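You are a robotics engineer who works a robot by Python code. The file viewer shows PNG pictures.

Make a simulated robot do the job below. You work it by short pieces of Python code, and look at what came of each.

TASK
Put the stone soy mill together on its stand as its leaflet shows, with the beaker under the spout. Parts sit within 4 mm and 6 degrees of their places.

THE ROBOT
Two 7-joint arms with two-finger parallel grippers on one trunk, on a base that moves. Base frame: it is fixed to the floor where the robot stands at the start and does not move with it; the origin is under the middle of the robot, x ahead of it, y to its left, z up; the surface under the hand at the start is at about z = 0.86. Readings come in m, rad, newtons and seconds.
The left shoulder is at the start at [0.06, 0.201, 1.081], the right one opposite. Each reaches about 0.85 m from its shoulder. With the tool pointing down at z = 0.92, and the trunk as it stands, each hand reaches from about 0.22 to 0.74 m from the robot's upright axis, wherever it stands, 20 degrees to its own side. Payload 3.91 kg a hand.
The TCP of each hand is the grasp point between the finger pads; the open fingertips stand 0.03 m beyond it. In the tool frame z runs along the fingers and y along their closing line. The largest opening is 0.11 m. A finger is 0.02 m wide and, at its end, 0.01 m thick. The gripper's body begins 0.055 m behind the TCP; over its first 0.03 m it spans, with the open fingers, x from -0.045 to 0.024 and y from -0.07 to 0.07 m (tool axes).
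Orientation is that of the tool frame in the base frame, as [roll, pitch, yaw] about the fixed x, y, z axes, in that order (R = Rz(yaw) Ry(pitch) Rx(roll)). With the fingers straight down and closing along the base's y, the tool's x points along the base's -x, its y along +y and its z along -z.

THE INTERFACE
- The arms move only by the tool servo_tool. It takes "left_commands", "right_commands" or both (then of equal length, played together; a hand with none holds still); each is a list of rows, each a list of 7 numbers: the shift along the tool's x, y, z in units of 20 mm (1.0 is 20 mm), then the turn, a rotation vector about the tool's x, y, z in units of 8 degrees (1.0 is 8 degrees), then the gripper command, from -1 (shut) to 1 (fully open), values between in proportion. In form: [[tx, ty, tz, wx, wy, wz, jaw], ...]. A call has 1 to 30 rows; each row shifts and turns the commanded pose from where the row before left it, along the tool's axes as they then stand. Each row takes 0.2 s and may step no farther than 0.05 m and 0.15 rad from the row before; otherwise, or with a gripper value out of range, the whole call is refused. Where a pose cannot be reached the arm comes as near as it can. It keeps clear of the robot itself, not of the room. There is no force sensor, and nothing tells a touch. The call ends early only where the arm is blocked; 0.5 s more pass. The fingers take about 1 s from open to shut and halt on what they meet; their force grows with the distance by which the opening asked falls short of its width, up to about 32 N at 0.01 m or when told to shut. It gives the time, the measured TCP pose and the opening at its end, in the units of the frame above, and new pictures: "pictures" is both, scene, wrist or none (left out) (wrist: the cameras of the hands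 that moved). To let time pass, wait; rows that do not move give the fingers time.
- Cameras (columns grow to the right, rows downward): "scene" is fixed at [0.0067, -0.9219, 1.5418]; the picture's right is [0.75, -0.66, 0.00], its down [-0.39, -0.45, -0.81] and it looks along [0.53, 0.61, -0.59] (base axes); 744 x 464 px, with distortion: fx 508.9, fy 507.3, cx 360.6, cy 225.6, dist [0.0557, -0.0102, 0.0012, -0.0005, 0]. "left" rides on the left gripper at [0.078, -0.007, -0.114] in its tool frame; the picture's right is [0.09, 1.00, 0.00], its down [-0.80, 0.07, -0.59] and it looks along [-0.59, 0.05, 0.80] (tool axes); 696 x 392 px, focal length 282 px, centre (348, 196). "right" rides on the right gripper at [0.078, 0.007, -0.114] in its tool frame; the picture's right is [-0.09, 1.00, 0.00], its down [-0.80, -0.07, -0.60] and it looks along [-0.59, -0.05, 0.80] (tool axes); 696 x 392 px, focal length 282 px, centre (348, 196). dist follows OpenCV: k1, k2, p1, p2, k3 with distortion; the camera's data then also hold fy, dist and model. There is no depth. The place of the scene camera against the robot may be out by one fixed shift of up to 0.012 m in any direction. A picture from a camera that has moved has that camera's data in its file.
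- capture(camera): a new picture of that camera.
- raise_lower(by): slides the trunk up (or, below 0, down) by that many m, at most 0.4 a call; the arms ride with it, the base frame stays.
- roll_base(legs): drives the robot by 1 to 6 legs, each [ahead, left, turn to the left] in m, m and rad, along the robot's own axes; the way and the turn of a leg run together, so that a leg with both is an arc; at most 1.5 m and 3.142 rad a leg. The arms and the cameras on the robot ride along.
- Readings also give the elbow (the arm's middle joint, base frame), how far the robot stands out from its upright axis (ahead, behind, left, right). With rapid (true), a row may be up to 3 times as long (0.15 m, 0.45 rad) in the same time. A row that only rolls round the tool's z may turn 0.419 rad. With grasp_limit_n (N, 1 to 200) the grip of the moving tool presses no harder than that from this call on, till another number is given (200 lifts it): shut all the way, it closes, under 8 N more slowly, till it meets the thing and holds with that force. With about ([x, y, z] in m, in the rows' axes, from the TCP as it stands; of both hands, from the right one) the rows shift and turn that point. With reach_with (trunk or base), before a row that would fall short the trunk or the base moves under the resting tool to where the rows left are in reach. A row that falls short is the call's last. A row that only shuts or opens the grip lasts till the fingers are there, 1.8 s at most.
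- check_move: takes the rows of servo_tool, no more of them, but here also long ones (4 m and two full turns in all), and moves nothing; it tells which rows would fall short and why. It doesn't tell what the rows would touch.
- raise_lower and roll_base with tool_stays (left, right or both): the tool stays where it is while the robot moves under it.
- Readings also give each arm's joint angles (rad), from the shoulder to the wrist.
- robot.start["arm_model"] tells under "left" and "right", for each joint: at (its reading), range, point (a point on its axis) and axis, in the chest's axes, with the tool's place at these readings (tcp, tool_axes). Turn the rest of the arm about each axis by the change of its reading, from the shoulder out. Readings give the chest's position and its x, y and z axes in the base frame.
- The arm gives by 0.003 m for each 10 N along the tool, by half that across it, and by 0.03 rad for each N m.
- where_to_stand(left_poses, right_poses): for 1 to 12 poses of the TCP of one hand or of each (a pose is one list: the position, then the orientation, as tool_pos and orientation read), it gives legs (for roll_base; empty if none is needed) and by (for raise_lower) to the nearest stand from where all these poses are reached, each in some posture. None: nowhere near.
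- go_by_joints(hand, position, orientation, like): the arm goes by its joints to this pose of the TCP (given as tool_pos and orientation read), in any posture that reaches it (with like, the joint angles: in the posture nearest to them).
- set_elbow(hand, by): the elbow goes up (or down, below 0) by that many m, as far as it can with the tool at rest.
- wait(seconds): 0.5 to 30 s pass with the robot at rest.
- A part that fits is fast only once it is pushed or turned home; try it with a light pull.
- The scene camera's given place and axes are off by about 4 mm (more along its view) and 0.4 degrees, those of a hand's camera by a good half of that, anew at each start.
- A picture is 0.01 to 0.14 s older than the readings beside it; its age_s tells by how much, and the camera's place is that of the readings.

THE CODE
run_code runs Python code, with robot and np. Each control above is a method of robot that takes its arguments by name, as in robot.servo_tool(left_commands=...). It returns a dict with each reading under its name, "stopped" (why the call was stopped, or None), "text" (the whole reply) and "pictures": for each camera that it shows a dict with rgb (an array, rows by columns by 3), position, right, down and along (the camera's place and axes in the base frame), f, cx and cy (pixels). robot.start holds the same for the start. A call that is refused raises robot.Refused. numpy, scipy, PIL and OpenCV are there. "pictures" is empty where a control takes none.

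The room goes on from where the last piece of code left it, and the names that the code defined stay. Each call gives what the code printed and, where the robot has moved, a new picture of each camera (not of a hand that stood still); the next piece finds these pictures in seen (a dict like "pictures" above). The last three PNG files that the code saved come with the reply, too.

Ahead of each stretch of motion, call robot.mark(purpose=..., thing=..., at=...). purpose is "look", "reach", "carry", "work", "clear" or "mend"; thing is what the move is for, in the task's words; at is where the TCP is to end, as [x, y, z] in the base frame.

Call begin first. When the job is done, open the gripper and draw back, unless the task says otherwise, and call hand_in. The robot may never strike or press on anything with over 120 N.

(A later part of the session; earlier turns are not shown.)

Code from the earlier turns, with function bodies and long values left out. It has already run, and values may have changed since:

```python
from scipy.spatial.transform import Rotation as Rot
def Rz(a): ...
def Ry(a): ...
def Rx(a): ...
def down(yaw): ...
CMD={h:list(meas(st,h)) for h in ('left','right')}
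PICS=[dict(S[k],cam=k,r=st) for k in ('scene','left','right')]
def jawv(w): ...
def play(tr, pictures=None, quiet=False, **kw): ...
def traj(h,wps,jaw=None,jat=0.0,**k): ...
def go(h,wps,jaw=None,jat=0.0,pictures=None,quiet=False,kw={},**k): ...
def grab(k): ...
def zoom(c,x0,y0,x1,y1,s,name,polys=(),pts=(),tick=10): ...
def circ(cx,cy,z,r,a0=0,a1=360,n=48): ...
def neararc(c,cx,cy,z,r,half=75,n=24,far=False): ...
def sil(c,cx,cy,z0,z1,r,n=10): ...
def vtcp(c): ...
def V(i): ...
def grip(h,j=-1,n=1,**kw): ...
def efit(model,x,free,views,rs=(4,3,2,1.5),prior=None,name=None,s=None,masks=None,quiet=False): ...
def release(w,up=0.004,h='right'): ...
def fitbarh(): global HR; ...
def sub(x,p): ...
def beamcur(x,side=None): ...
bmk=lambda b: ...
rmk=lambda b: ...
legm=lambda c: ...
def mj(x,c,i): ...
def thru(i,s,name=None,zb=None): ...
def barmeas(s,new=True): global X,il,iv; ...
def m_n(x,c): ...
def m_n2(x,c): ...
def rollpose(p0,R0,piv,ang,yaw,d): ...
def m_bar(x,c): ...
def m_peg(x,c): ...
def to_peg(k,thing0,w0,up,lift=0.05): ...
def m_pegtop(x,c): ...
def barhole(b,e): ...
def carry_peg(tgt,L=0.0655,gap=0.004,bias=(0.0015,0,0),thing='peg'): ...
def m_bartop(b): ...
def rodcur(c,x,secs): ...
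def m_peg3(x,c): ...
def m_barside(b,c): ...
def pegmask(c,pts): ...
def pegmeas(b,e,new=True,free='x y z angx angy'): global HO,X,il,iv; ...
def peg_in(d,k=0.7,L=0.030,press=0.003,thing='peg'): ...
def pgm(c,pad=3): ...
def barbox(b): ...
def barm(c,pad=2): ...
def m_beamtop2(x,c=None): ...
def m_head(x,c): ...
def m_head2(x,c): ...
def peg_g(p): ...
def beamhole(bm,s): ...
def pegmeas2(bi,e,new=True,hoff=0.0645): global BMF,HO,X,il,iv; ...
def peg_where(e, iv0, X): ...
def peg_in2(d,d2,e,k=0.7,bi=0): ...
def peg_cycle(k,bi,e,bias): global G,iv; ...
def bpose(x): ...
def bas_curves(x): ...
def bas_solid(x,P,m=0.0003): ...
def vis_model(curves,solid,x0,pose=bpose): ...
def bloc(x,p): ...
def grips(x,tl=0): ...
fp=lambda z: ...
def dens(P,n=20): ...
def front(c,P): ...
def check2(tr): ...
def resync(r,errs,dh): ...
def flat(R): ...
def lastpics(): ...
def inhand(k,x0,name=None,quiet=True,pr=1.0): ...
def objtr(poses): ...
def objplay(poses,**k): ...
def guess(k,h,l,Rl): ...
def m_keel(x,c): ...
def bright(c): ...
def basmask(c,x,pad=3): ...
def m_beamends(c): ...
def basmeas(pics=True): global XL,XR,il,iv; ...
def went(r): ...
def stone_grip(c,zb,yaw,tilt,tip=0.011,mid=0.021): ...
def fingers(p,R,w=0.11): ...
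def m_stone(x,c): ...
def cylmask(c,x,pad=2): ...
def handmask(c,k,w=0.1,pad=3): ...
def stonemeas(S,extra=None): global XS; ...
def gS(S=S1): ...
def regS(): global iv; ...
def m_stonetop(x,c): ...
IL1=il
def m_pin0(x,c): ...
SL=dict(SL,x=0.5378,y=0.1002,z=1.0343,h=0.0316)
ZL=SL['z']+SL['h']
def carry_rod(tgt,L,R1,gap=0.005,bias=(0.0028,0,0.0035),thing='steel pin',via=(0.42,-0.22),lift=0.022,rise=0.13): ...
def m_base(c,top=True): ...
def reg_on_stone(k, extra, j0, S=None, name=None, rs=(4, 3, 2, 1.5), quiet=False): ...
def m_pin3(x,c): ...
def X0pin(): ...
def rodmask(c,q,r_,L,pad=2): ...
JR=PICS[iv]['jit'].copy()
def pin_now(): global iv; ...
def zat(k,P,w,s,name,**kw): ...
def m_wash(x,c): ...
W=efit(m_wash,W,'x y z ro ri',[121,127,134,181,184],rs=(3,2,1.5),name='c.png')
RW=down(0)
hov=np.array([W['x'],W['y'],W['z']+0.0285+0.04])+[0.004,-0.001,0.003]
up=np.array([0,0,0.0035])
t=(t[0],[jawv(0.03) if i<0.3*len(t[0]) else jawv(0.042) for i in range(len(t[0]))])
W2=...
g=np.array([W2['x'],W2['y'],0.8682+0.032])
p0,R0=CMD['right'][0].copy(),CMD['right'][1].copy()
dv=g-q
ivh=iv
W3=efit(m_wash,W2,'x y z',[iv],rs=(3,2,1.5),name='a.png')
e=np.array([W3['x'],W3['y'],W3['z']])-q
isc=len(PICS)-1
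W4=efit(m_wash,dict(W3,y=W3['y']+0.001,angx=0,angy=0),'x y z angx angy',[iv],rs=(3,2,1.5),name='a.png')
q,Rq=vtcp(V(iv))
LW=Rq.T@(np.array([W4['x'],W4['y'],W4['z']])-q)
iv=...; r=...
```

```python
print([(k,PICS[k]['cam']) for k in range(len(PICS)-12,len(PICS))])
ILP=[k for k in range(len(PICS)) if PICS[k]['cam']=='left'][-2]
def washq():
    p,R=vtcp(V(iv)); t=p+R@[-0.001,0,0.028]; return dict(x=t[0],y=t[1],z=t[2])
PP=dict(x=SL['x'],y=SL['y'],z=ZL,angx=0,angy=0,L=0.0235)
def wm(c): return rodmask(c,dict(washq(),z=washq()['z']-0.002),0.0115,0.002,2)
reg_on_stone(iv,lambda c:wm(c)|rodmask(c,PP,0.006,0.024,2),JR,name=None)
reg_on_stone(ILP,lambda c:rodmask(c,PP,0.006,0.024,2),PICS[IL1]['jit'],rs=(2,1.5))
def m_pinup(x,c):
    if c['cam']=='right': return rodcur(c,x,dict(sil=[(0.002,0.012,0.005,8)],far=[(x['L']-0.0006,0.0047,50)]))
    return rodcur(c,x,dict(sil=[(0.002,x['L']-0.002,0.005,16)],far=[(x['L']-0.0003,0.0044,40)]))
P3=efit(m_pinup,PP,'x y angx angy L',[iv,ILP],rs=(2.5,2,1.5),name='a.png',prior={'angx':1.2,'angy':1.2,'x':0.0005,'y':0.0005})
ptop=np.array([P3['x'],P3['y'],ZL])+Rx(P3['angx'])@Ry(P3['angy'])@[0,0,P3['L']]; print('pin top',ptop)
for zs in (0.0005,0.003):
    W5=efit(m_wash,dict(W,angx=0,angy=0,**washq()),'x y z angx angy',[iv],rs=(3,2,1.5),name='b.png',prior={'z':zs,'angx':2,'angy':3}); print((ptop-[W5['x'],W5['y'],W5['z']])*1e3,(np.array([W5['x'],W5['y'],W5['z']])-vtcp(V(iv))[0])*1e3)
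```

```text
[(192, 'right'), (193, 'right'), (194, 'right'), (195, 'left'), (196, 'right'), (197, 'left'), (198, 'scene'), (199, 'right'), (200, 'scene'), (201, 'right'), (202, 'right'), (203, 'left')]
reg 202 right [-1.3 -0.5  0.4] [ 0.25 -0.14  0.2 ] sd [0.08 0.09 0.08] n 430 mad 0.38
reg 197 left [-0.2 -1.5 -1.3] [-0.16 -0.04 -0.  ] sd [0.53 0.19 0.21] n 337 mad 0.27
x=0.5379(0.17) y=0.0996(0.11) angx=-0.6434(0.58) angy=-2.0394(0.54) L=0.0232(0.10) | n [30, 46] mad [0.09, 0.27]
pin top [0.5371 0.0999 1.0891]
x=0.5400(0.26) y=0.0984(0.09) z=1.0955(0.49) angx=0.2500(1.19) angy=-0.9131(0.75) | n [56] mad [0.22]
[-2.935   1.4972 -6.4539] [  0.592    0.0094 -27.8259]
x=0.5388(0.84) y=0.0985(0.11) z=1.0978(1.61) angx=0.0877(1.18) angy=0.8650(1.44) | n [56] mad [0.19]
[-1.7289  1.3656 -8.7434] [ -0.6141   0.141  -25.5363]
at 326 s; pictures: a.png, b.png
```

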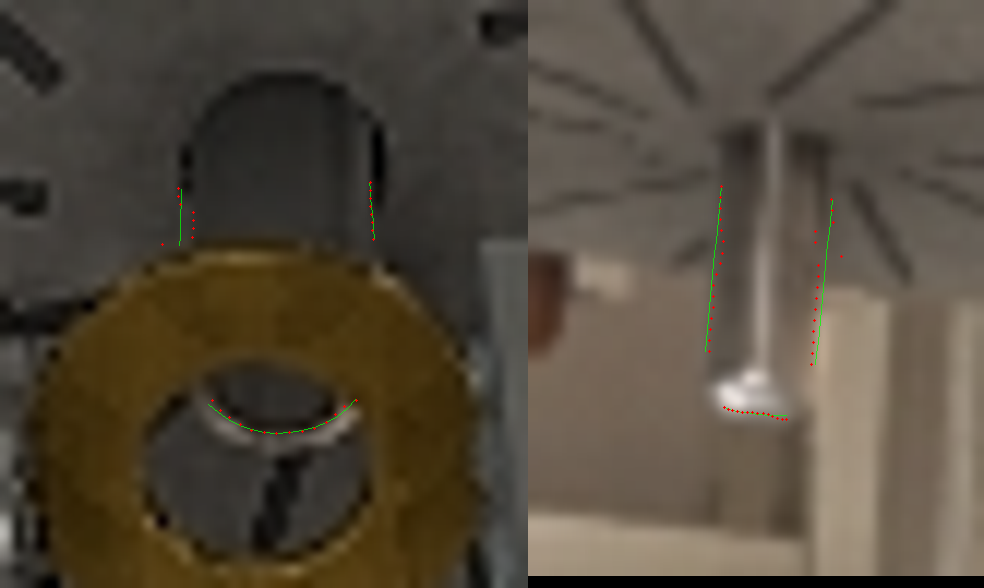

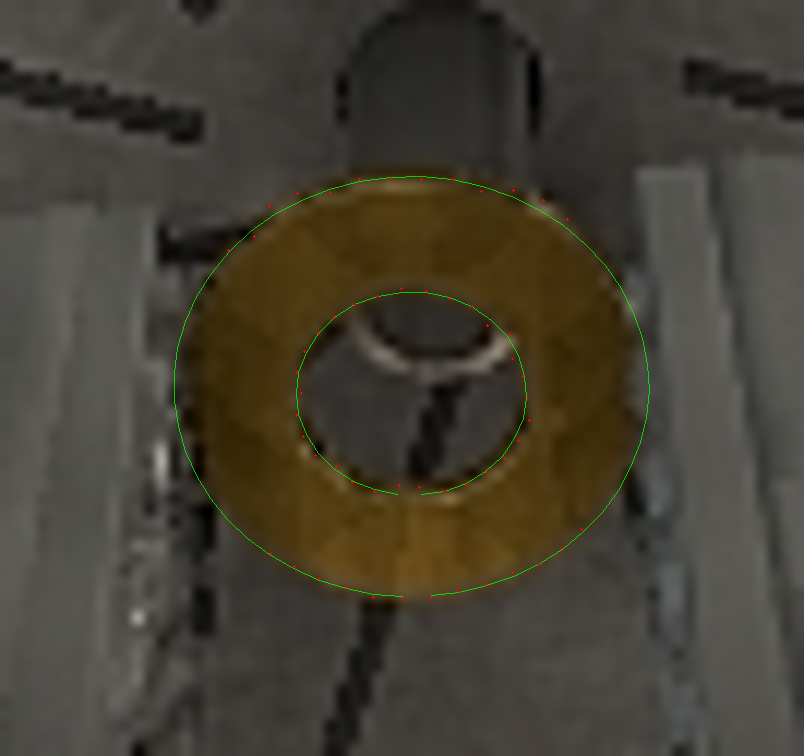

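```python
p,R=vtcp(V(iv)); LW=R.T@np.array([0.0007,0.0,-0.028]); JR=PICS[iv]['jit'].copy(); ptop=np.array([0.5378,0.0999,1.0891])
def wash_now():
    global iv
    iv=max(k for k in range(len(PICS)) if PICS[k]['cam']=='right')
    reg_on_stone(iv,lambda c:wm(c)|rodmask(c,PP,0.006,0.024,2),JR,rs=(3,2,1.5),quiet=True); p,R=vtcp(V(iv)); t=p+R@LW
    d=ptop-t; print('washer top to pin top',(d*1e3).round(2)); return d
p0,R0=CMD['right'][0].copy(),CMD['right'][1].copy(); q=p0+[-0.0018,0.0011,0]
r=play({'right':([(q-[0,0,z],R0) for z in (0.0003,0.0015,0.0025)],[-1]*3)},pictures='wrist'); d=wash_now(); grab('left'); il=len(PICS)-1
zoom(PICS[iv],315,110,385,180,13,'b.png'); zoom(PICS[il],300,75,380,145,11,'c.png')
```

```text
right t=327.0 pos [0.5385 0.1012 1.1211] err mm [-0.5 -0.1 -4.4] rot err deg [-0.15  0.36 -0.26] open 0.0205 stop None
washer top to pin top [ 0.3   0.75 -4.28]
at 327 s; pictures: scene, b.png, c.png
```

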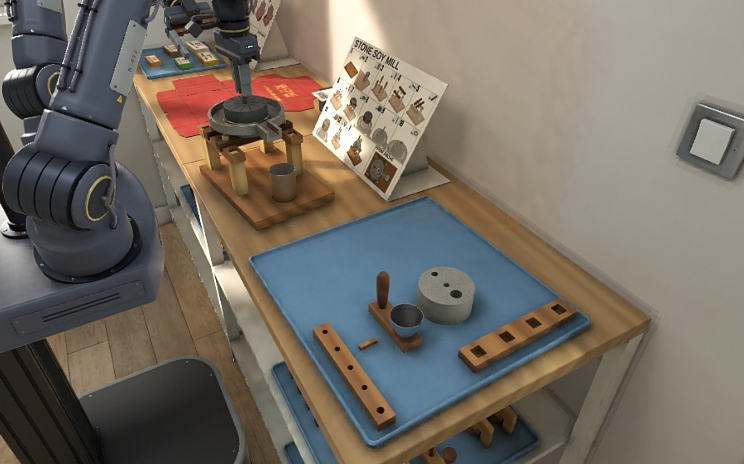

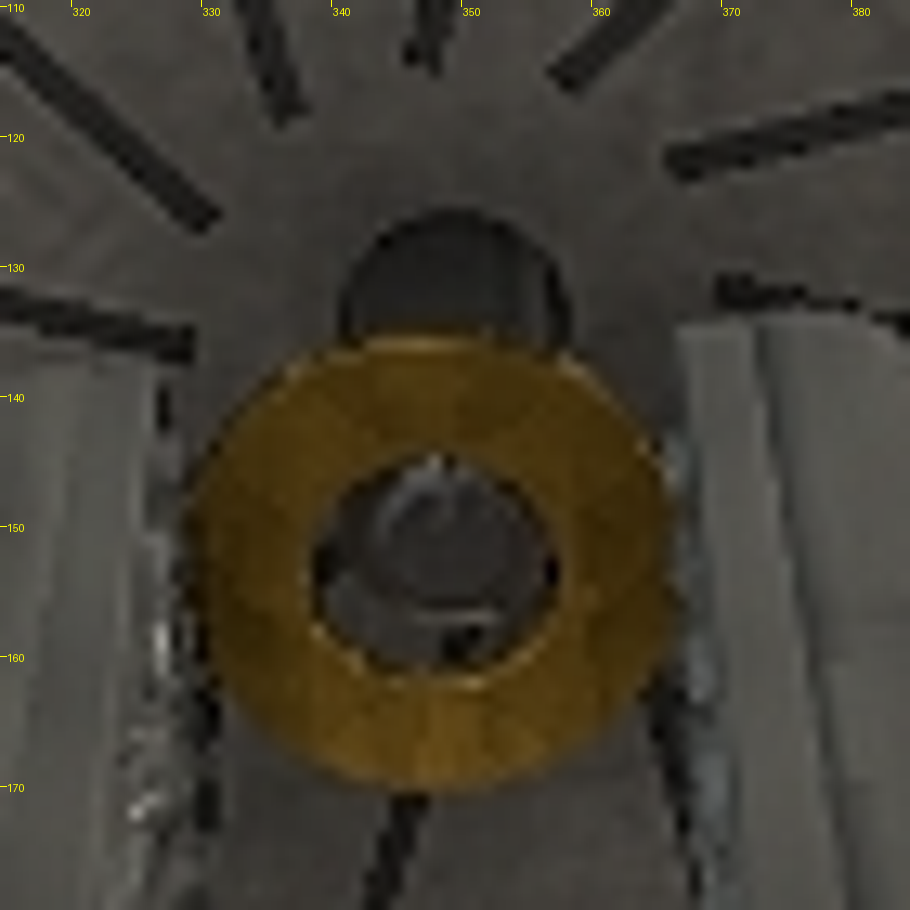

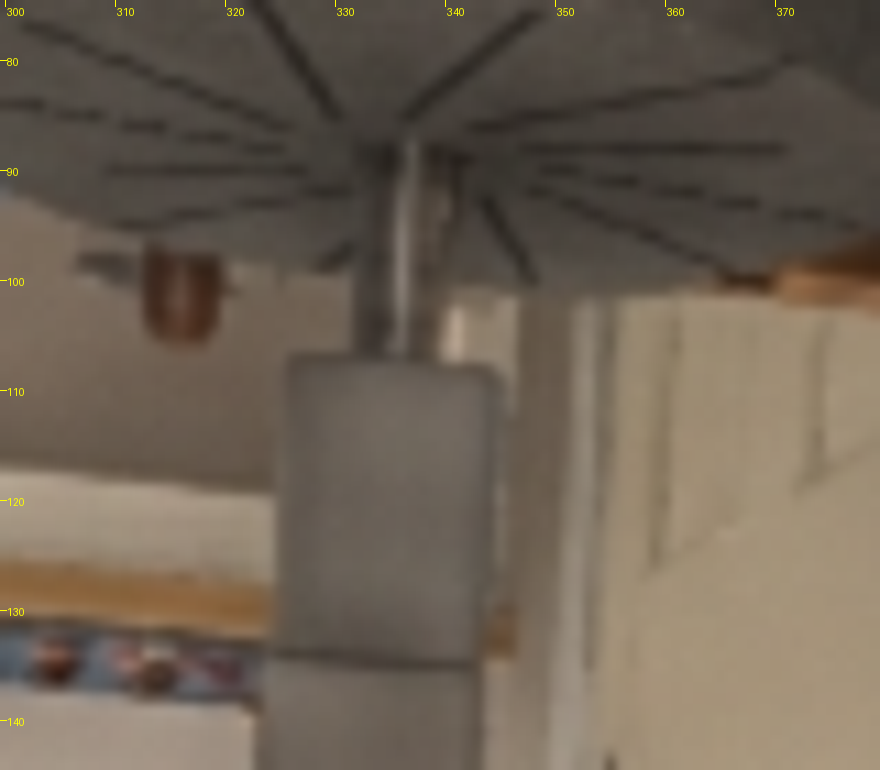

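```python
p0,R0=CMD['right'][0].copy(),CMD['right'][1].copy(); q=p0+[0.0001,0.0004,0]
r=play({'right':([(q-[0,0,z],R0) for z in (0.0005,0.002,0.0035,0.005,0.0062)],[-1]*5)},pictures='wrist'); d=wash_now()
zoom(PICS[iv],315,110,385,180,13,'b.png')
W6=efit(m_wash,dict(W,angx=0,angy=0,**washq()),'x y angx angy',[iv],rs=(3,2,1.5),prior={'angx':5,'angy':5}); print((np.array([W6['x'],W6['y'],W6['z']])-vtcp(V(iv))[0])*1e3)
```

```text
right t=328.4 pos [0.5394 0.1014 1.1144] err mm [ 0.3 -0.3 -4.9] rot err deg [-0.09  0.24 -0.38] open 0.0205 stop None
washer top to pin top [-0.2   0.08  2.24]
x=0.5380(0.05) y=0.0999(0.06) angx=0.2440(1.41) angy=-1.3089(0.60) | n [56] mad [0.16]
[  0.8047  -0.0088 -27.9936]
at 328 s; pictures: scene, right, b.png
```

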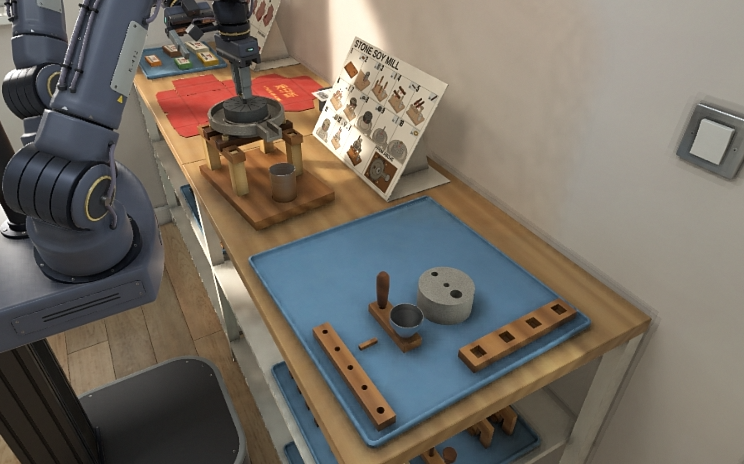

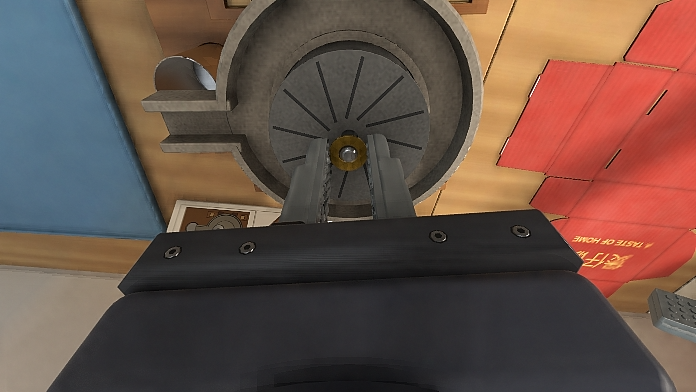

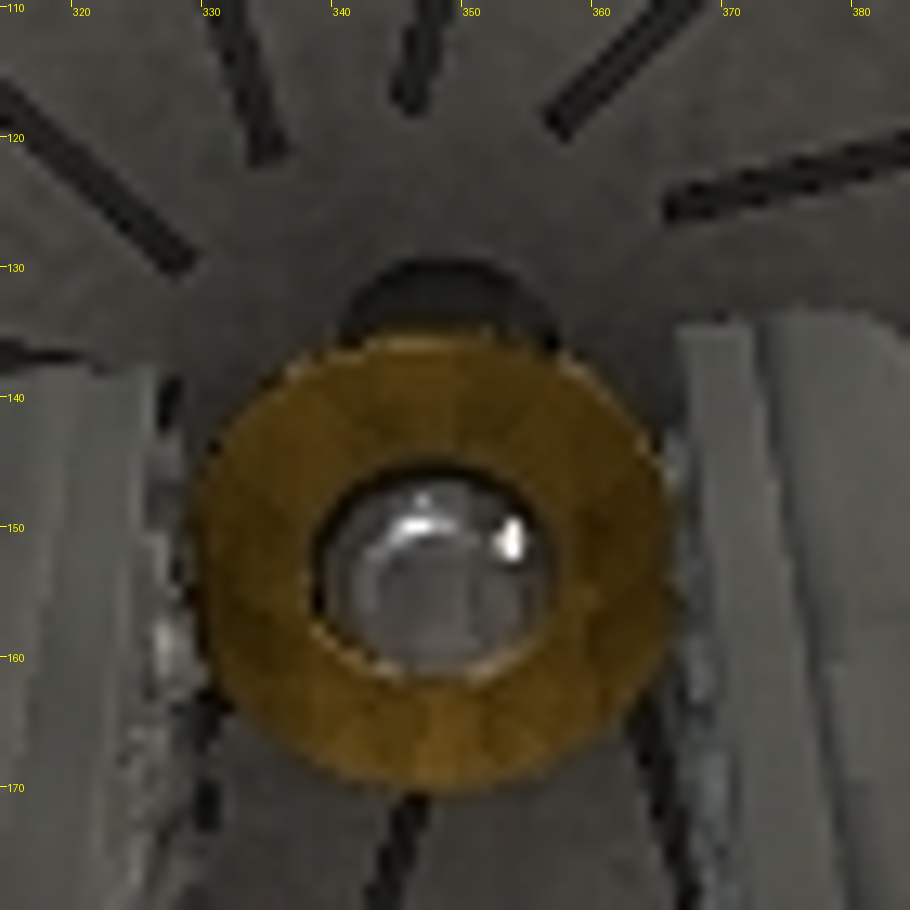

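```python
p0,R0=CMD['right'][0].copy(),CMD['right'][1].copy(); zt=vtcp(V(iv))[0][2]; dz=zt-(ZL+0.0328); print(dz)
robot.mark(purpose='carry',thing='brass washer',at=(p0-[0,0,dz]).tolist())
r=go('right',[(p0-[0.0002,0,dz],R0)],v=0.006,pictures='wrist'); d=wash_now(); zoom(PICS[iv],305,110,395,200,10,'a.png')
RU=dict(x=0.5583,y=-0.5216,z=0.864,r=0.05,h=0.05,rh=0.0056,yaw=-9.6,angx=0,angy=0,yh=0.0337,rhh=0.0068,yf=-0.027,rf=0.0115)
RR=down(-10); hov=np.array([RU['x'],RU['y'],0.909+0.055])+[0.005,0,0.003]
p0,R0=CMD['right'][0].copy(),CMD['right'][1].copy()
t=traj('right',[(p0+[0,0,0.05],R0),(np.array([0.52,-0.18,1.13]),down(-4)),(hov+[0,0.01,0.07],RR),(hov,RR)],blend=[0.015,0.1,0.05])
t=(t[0],[jawv(0.036) if i<0.25*len(t[0]) else 1 for i in range(len(t[0]))])
if d[2]>0.015 and check2({'right':t}):
    robot.mark(purpose='clear',thing='brass washer',at=(p0+[0,0,0.05]).tolist())
    r=play({'right':([(p0,R0)],[jawv(0.036)])},pictures='wrist'); iv=len(PICS)-1; zoom(PICS[iv],305,110,395,200,10,'b.png')
    grab('left'); il=len(PICS)-1; zoom(PICS[il],300,70,380,140,11,'c.png')
```

```text
0.01615245069241622
right t=329.7 pos [0.5378 0.1022 1.0997] err mm [-1.1  0.5 -3.4] rot err deg [-0.15  0.36 -0.38] open 0.0205 stop None
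washer top to pin top [ 0.47 -0.52 17.49]
21 every row is in reach
right t=330.5 pos [0.5389 0.1006 1.0993] err mm [ 0.  -1.1 -3.8] rot err deg [-0.15  0.36 -0.38] open 0.0367 stop None
at 331 s; pictures: scene, right, a.png, b.png, c.png
```

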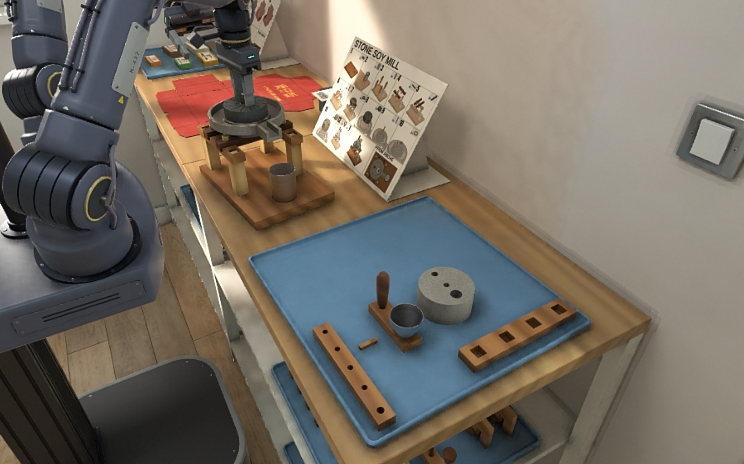

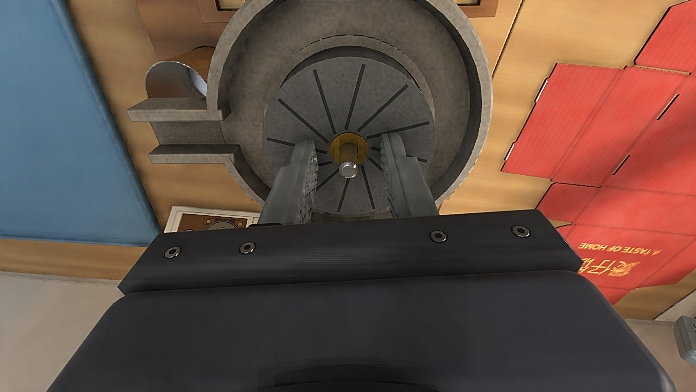

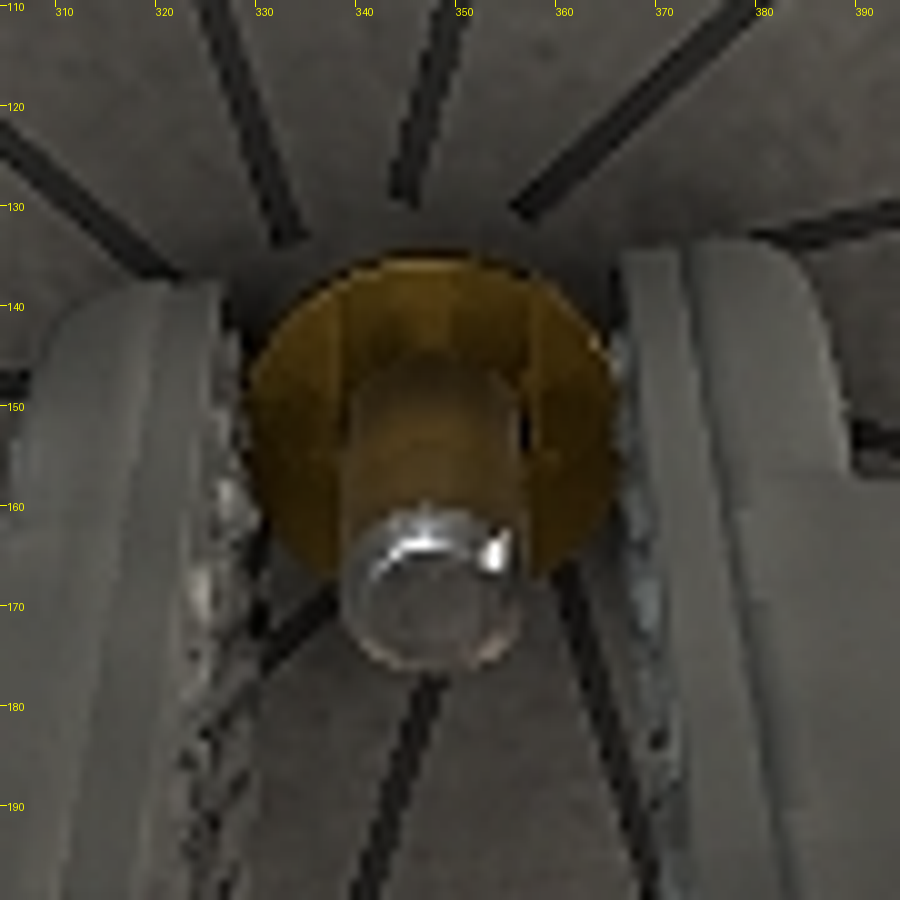

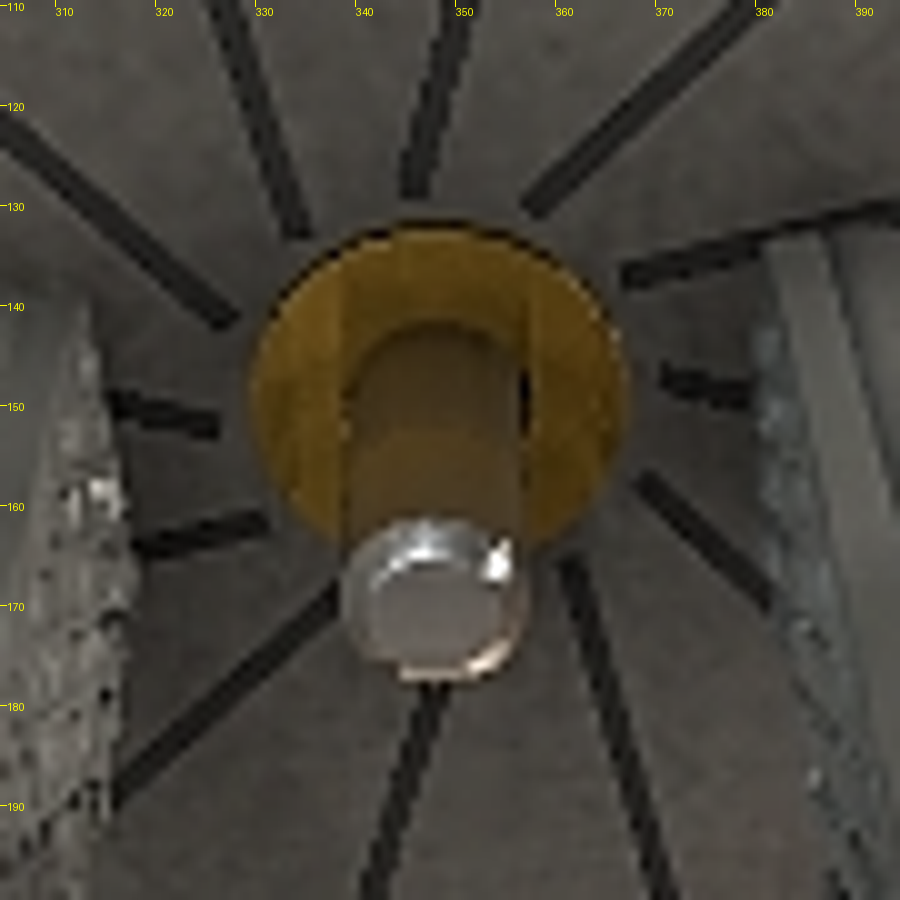

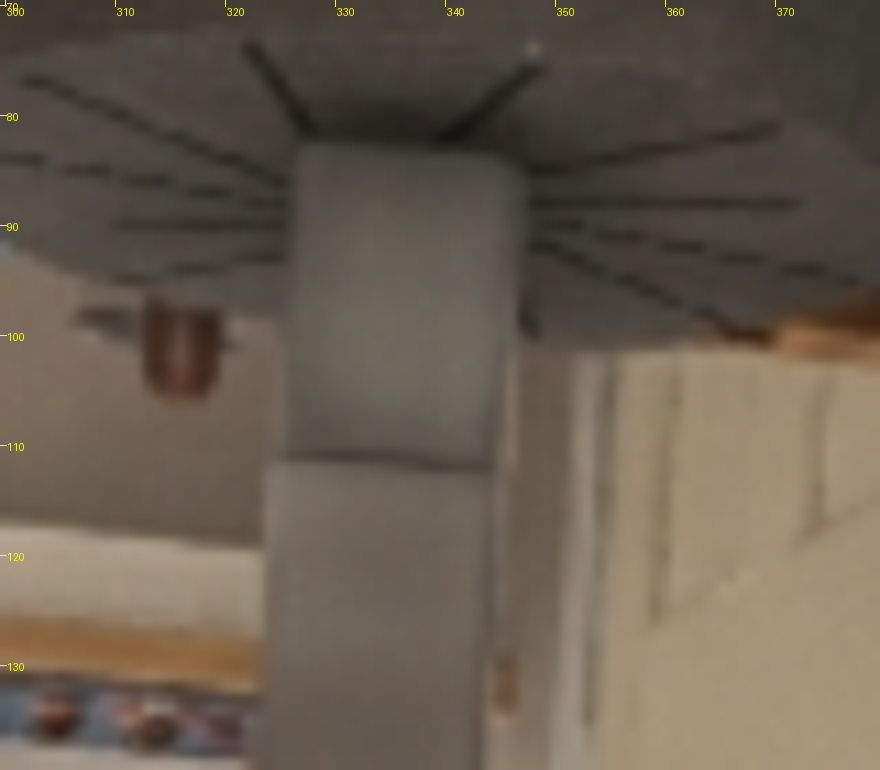

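```python
IVP=iv
robot.mark(purpose='reach',thing='runner stone',at=hov.tolist())
r=play({'right':t},pictures='wrist'); iv=len(PICS)-1; grab('left'); ILP=len(PICS)-1
def rpose(x): return np.array([x['x'],x['y'],x['z']]),Rx(x['angx'])@Ry(x['angy'])@Rz(x['yaw'])
def m_run(x,c,bottom=True):
    o,R=rpose(x); cc=dict(position=R.T@(c['position']-o)); h=x['h']; r_=x['r']
    cur=sil(cc,0,0,0.003,h-0.003,r_,14)
    if bottom: cur+=[neararc(cc,0,0,0.0004,r_-0.0002,45 if c['cam']=='right' else 70,30)]
    if cc['position'][2]>h+0.02: cur+=[circ(0,0,h-0.0004,r_-0.0003,n=80),circ(0,0,h,x['rh'],n=24),circ(0,x['yh'],h,x['rhh'],n=24),circ(0,x['yf'],h,x['rf'],n=30)]
    else: cur+=[neararc(cc,0,0,h-0.0004,r_-0.0003,70,30,far=True)]
    return [o+p@R.T for p in cur]
R1=efit(m_run,RU,'x y z yaw',[iv],rs=(6,4,3,2)); R1=efit(m_run,R1,'x y z yaw h rh yh rhh yf rf',[iv],rs=(3,2,1.5),name='a.png')
zoom(PICS[ILP],300,70,380,130,12,'b.png')
```

```text
right t=335.7 pos [ 0.5587 -0.5237  0.9656] err mm [-4.6 -2.1 -1.4] rot err deg [ 0.07  0.22 -0.35] open 0.11 stop None
x=0.5582(0.04) y=-0.5224(0.04) z=0.8650(0.09) yaw=-8.6563(0.20) | n [216] mad [0.23]
x=0.5582(0.04) y=-0.5224(0.04) z=0.8651(0.65) yaw=-9.9388(0.09) h=0.0498(0.61) rh=0.0055(0.05) yh=0.0338(0.07) rhh=0.0064(0.05) yf=-0.0269(0.07) rf=0.0105(0.04) | n [216] mad [0.11]
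at 336 s; pictures: scene, right, a.png, b.png
```

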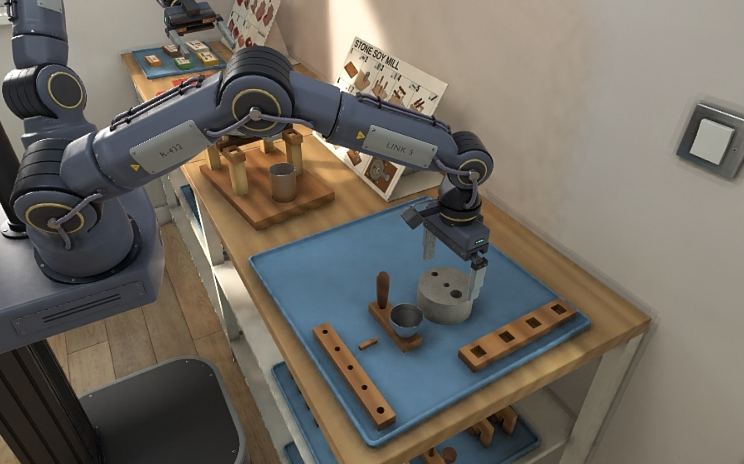

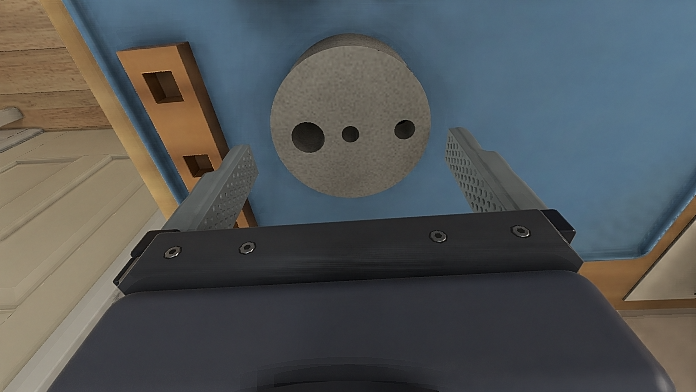

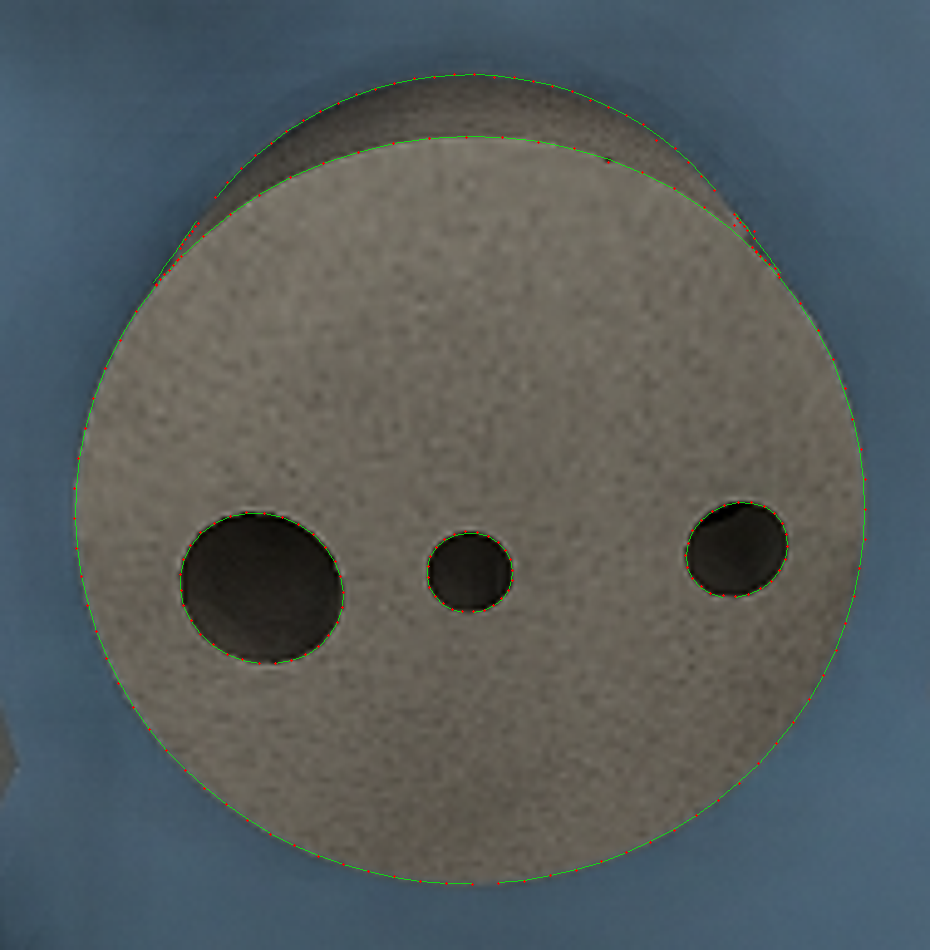

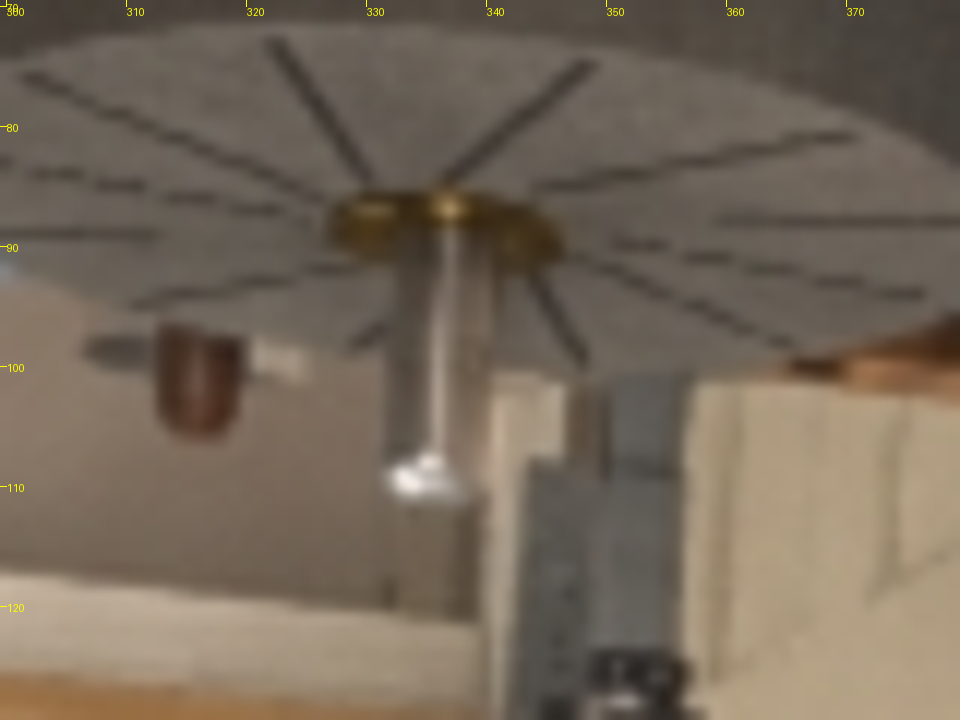

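```python
RU=dict(R1,h=0.05,z=0.8649)
pmk=lambda c:rodmask(c,PP,0.006,0.024,2)|rodmask(c,PP,0.0112,0.002,2)
reg_on_stone(IVP,pmk,JR); reg_on_stone(ILP,pmk,PICS[IL1]['jit'],rs=(2,1.5))
def m_pinup2(x,c):
    if c['cam']=='right': return rodcur(c,x,dict(sil=[(0.013,x['L']-0.002,0.005,8)],far=[(x['L']-0.0006,0.0047,70)],near=[(0.002,0.005,50)]))
    return rodcur(c,x,dict(sil=[(0.004,x['L']-0.002,0.0048,16)],far=[(x['L']-0.0003,0.0044,40)]))
P4=efit(m_pinup2,dict(PP,L=0.0235),'x y angx angy L',[IVP,ILP],rs=(1.5,1.2),name='b.png',prior={'angx':1.2,'angy':1.2,'x':0.0005,'y':0.0005})
ptop=np.array([P4['x'],P4['y'],ZL])+Rx(P4['angx'])@Ry(P4['angy'])@[0,0,P4['L']]; print('pin top',ptop)
g=np.array([RU['x'],RU['y'],RU['z']+0.055]); q,Rq=vtcp(V(iv)); p0,R0=CMD['right'][0].copy(),CMD['right'][1].copy(); dv=g-q; print(dv*1e3)
robot.mark(purpose='reach',thing='runner stone',at=g.tolist())
r=go('right',[(p0+[dv[0],dv[1]*0.8,-0.012],R0),(p0+dv*[1,0.8,1],R0)],v=0.014,blend=0.006,pictures='wrist'); iv=len(PICS)-1
R2=efit(m_run,RU,'x y z yaw',[iv],rs=(4,3,2,1.5),name='a.png'); q,Rq=vtcp(V(iv)); e=np.array([R2['x'],R2['y'],R2['z']+0.055])-q; print(e*1e3)
if np.abs(e).max()<0.003: r=grip('right',pictures='wrist'); iv=len(PICS)-1
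```

```text
reg 208 right [-1.6 -0.5 -0.3] [0.01 0.09 0.31] sd [0.07 0.08 0.08] n 385 mad 0.36
reg 211 left [ 0.4 -1.1 -3. ] [-0.12 -0.02  0.01] sd [0.53 0.18 0.2 ] n 334 mad 0.25
x=0.5367(0.08) y=0.1004(0.14) angx=0.7844(0.52) angy=1.9156(0.44) L=0.0234(0.16) | n [44, 45] mad [0.25, 0.2]
pin top [0.5375 0.1001 1.0893]
[ -0.8952   1.6999 -45.4719]
right t=337.4 pos [ 0.5576 -0.5214  0.9192] err mm [-4.8 -1.2 -2.3] rot err deg [ 0.13  0.21 -0.35] open 0.11 stop None
x=0.5581(0.03) y=-0.5216(0.03) z=0.8648(0.08) yaw=-9.9387(0.08) | n [173] mad [0.15]
[0.6677 0.1833 0.5589]
right t=338.5 pos [ 0.5587 -0.5221  0.9185] err mm [-3.7 -1.9 -3. ] rot err deg [ 0.09  0.33 -0.35] open 0.0997 stop None
at 339 s; pictures: scene, right, b.png, a.png
```

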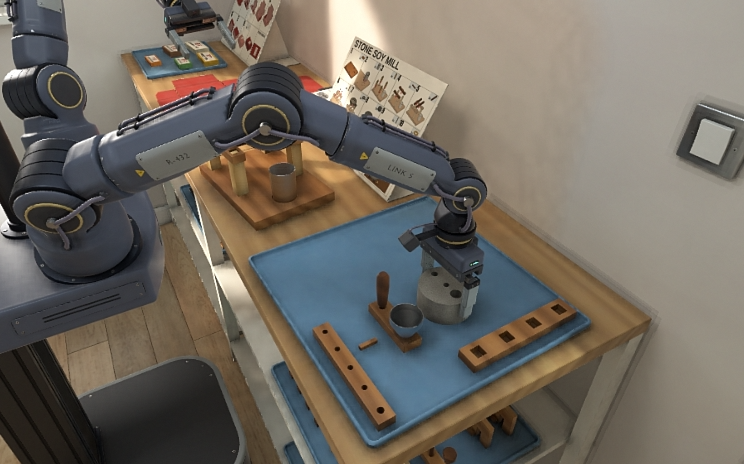

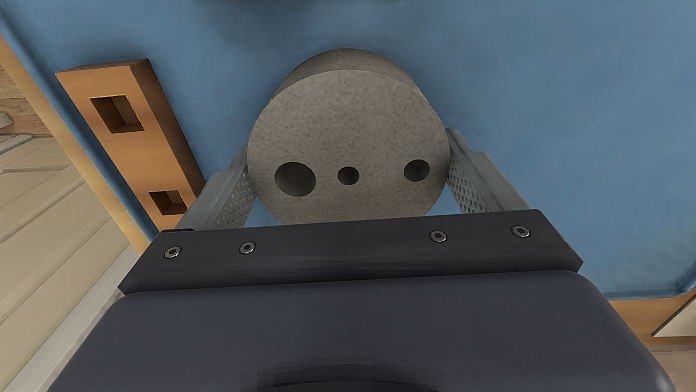

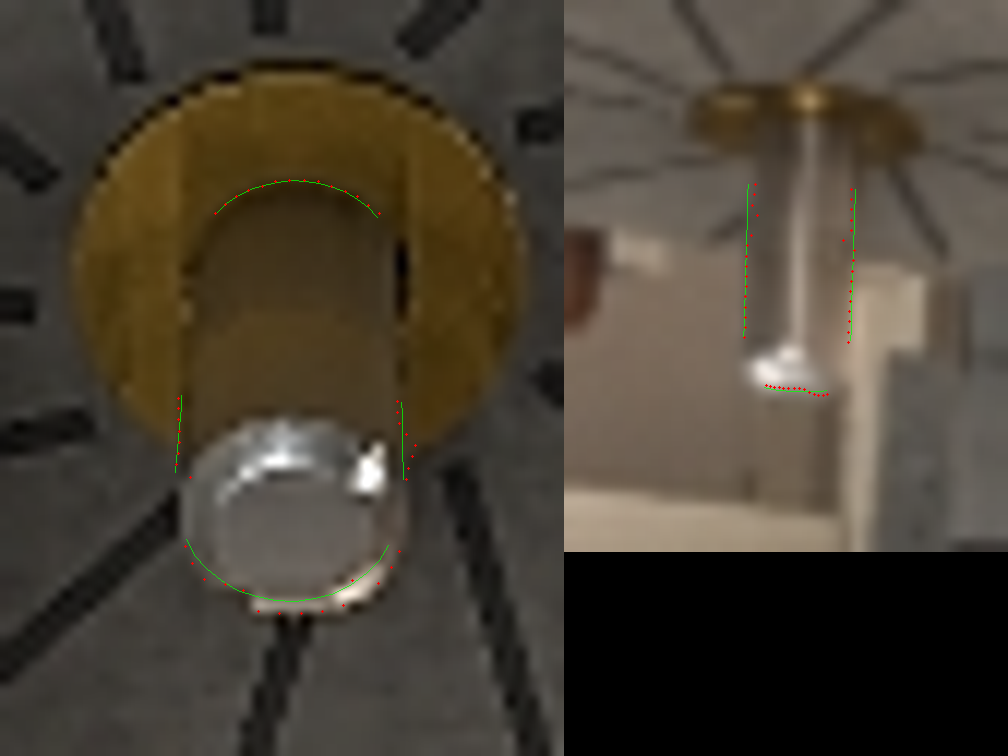

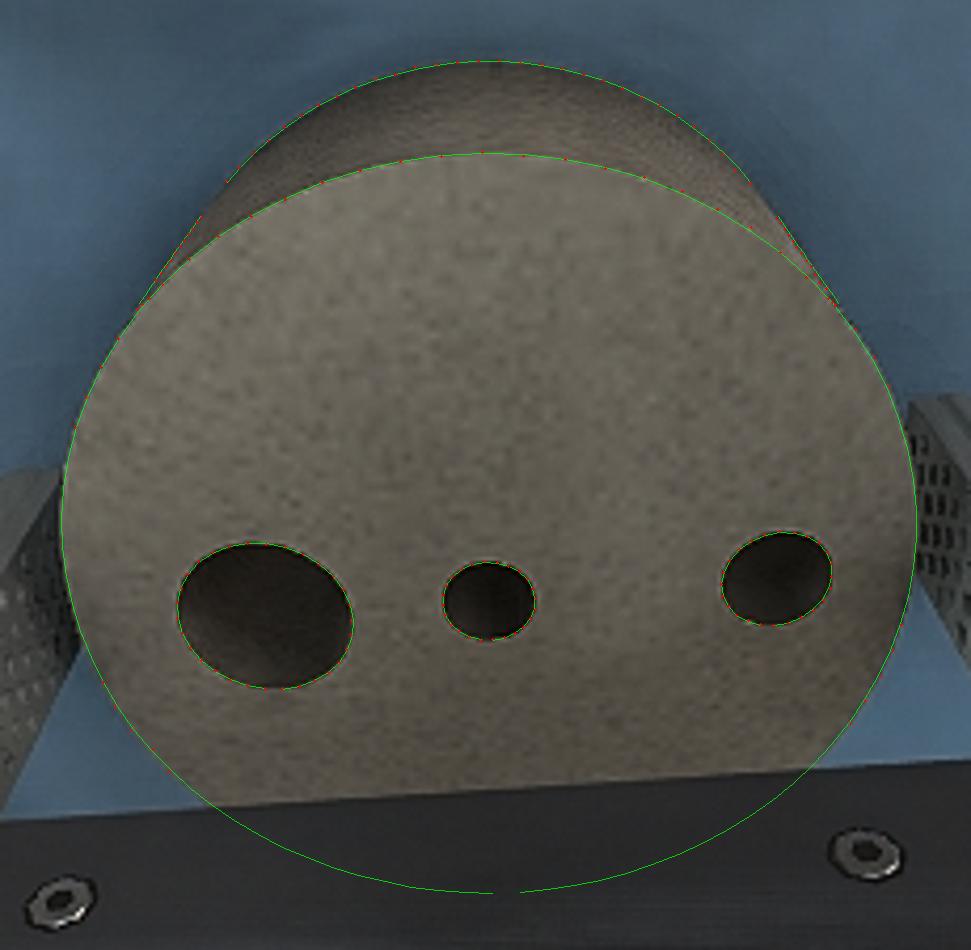

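```python
ptop=np.array([0.5377,0.1001,1.0893])
R3=efit(m_run,R2,'x y z yaw',[iv],rs=(3,2,1.5)); p,R=vtcp(V(iv)); o,Rr=rpose(R3); LR=R.T@(o-p); RRL=R.T@Rr; print(LR*1e3)
Rn=Rz(-4.4-R3['yaw'])@CMD['right'][1]
r=carry_rod(ptop-np.r_[(o-p)[:2],0],p[2]-o[2],Rn,gap=0.005,bias=(0.0018,0.0005,0.005),thing='runner stone',via=(0.53,-0.22),lift=0.012,rise=0.14)
iv=len(PICS)-1; grab('left'); il=len(PICS)-1
def rung():
    p,R=vtcp(V(iv)); o=p+R@LR; e=Rot.from_matrix(R@RRL).as_euler('XYZ',degrees=True); return dict(RU,x=o[0],y=o[1],z=o[2],angx=e[0],angy=e[1],yaw=e[2])
def runmeas(name='b.png'):
    global XU
    reg_on_stone(iv,lambda c:cylmask(c,rung(),2),JR,name='a.png')
    reg_on_stone(il,lambda c:cylmask(c,rung(),2)|handmask(c,iv,0.1)|pmk(c),PICS[IL1]['jit'],rs=(2,1.5))
    print('by the hand',{k:round(float(rung()[k]),4) for k in 'x y z angx angy yaw'.split()})
    efit(m_run,rung(),'x y z yaw angx angy',[iv],rs=(3,2,1.5))
    efit(m_run,rung(),'x z angy',[il],rs=(3,2,1.5),masks=lambda c:handmask(c,iv))
    XU=efit(m_run,rung(),'x y z yaw angx angy',[iv,il],rs=(3,2,1.5),name=name,masks=lambda c:handmask(c,iv))
    d=ptop-[XU['x'],XU['y'],XU['z']]; print('to pin top',(d*1e3).round(2)); return d
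d=runmeas()
```

```text
x=0.5582(0.03) y=-0.5217(0.03) z=0.8639(0.08) yaw=-9.9751(0.08) | n [168] mad [0.16]
[-0.7177  0.0504 54.5802]
25 every row is in reach
right t=344.7 pos [0.5386 0.0985 1.1489] err mm [-0.5 -2.  -5. ] rot err deg [-0.32  0.02 -0.08] open 0.0997 stop None
reg 214 right [ 0.2  1.2 -0.2] [-0.46  0.3   0.15] sd [0.18 0.2  0.16] n 288 mad 0.36
reg 215 left [-0.2 -0.8 -3.6] [-0.35 -0.09  0.  ] sd [0.53 0.18 0.21] n 339 mad 0.29
by the hand {'x': 0.5386, 'y': 0.0996, 'z': 1.0939, 'angx': -0.8145, 'angy': -0.0575, 'yaw': -4.0976}
x=0.5386(0.04) y=0.0996(0.07) z=1.0941(0.08) yaw=-4.1519(0.10) angx=-0.8911(0.10) angy=-0.1313(0.06) | n [168] mad [0.14]
x=0.5374(0.15) z=1.0946(0.08) angy=-0.1803(0.15) | n [78] mad [0.22]
x=0.5385(0.04) y=0.0997(0.07) z=1.0943(0.06) yaw=-4.0591(0.09) angx=-0.7491(0.09) angy=-0.2412(0.06) | n [167, 78] mad [0.16, 0.23]
to pin top [-0.82  0.44 -5.01]
at 345 s; pictures: scene, right, a.png, b.png
```

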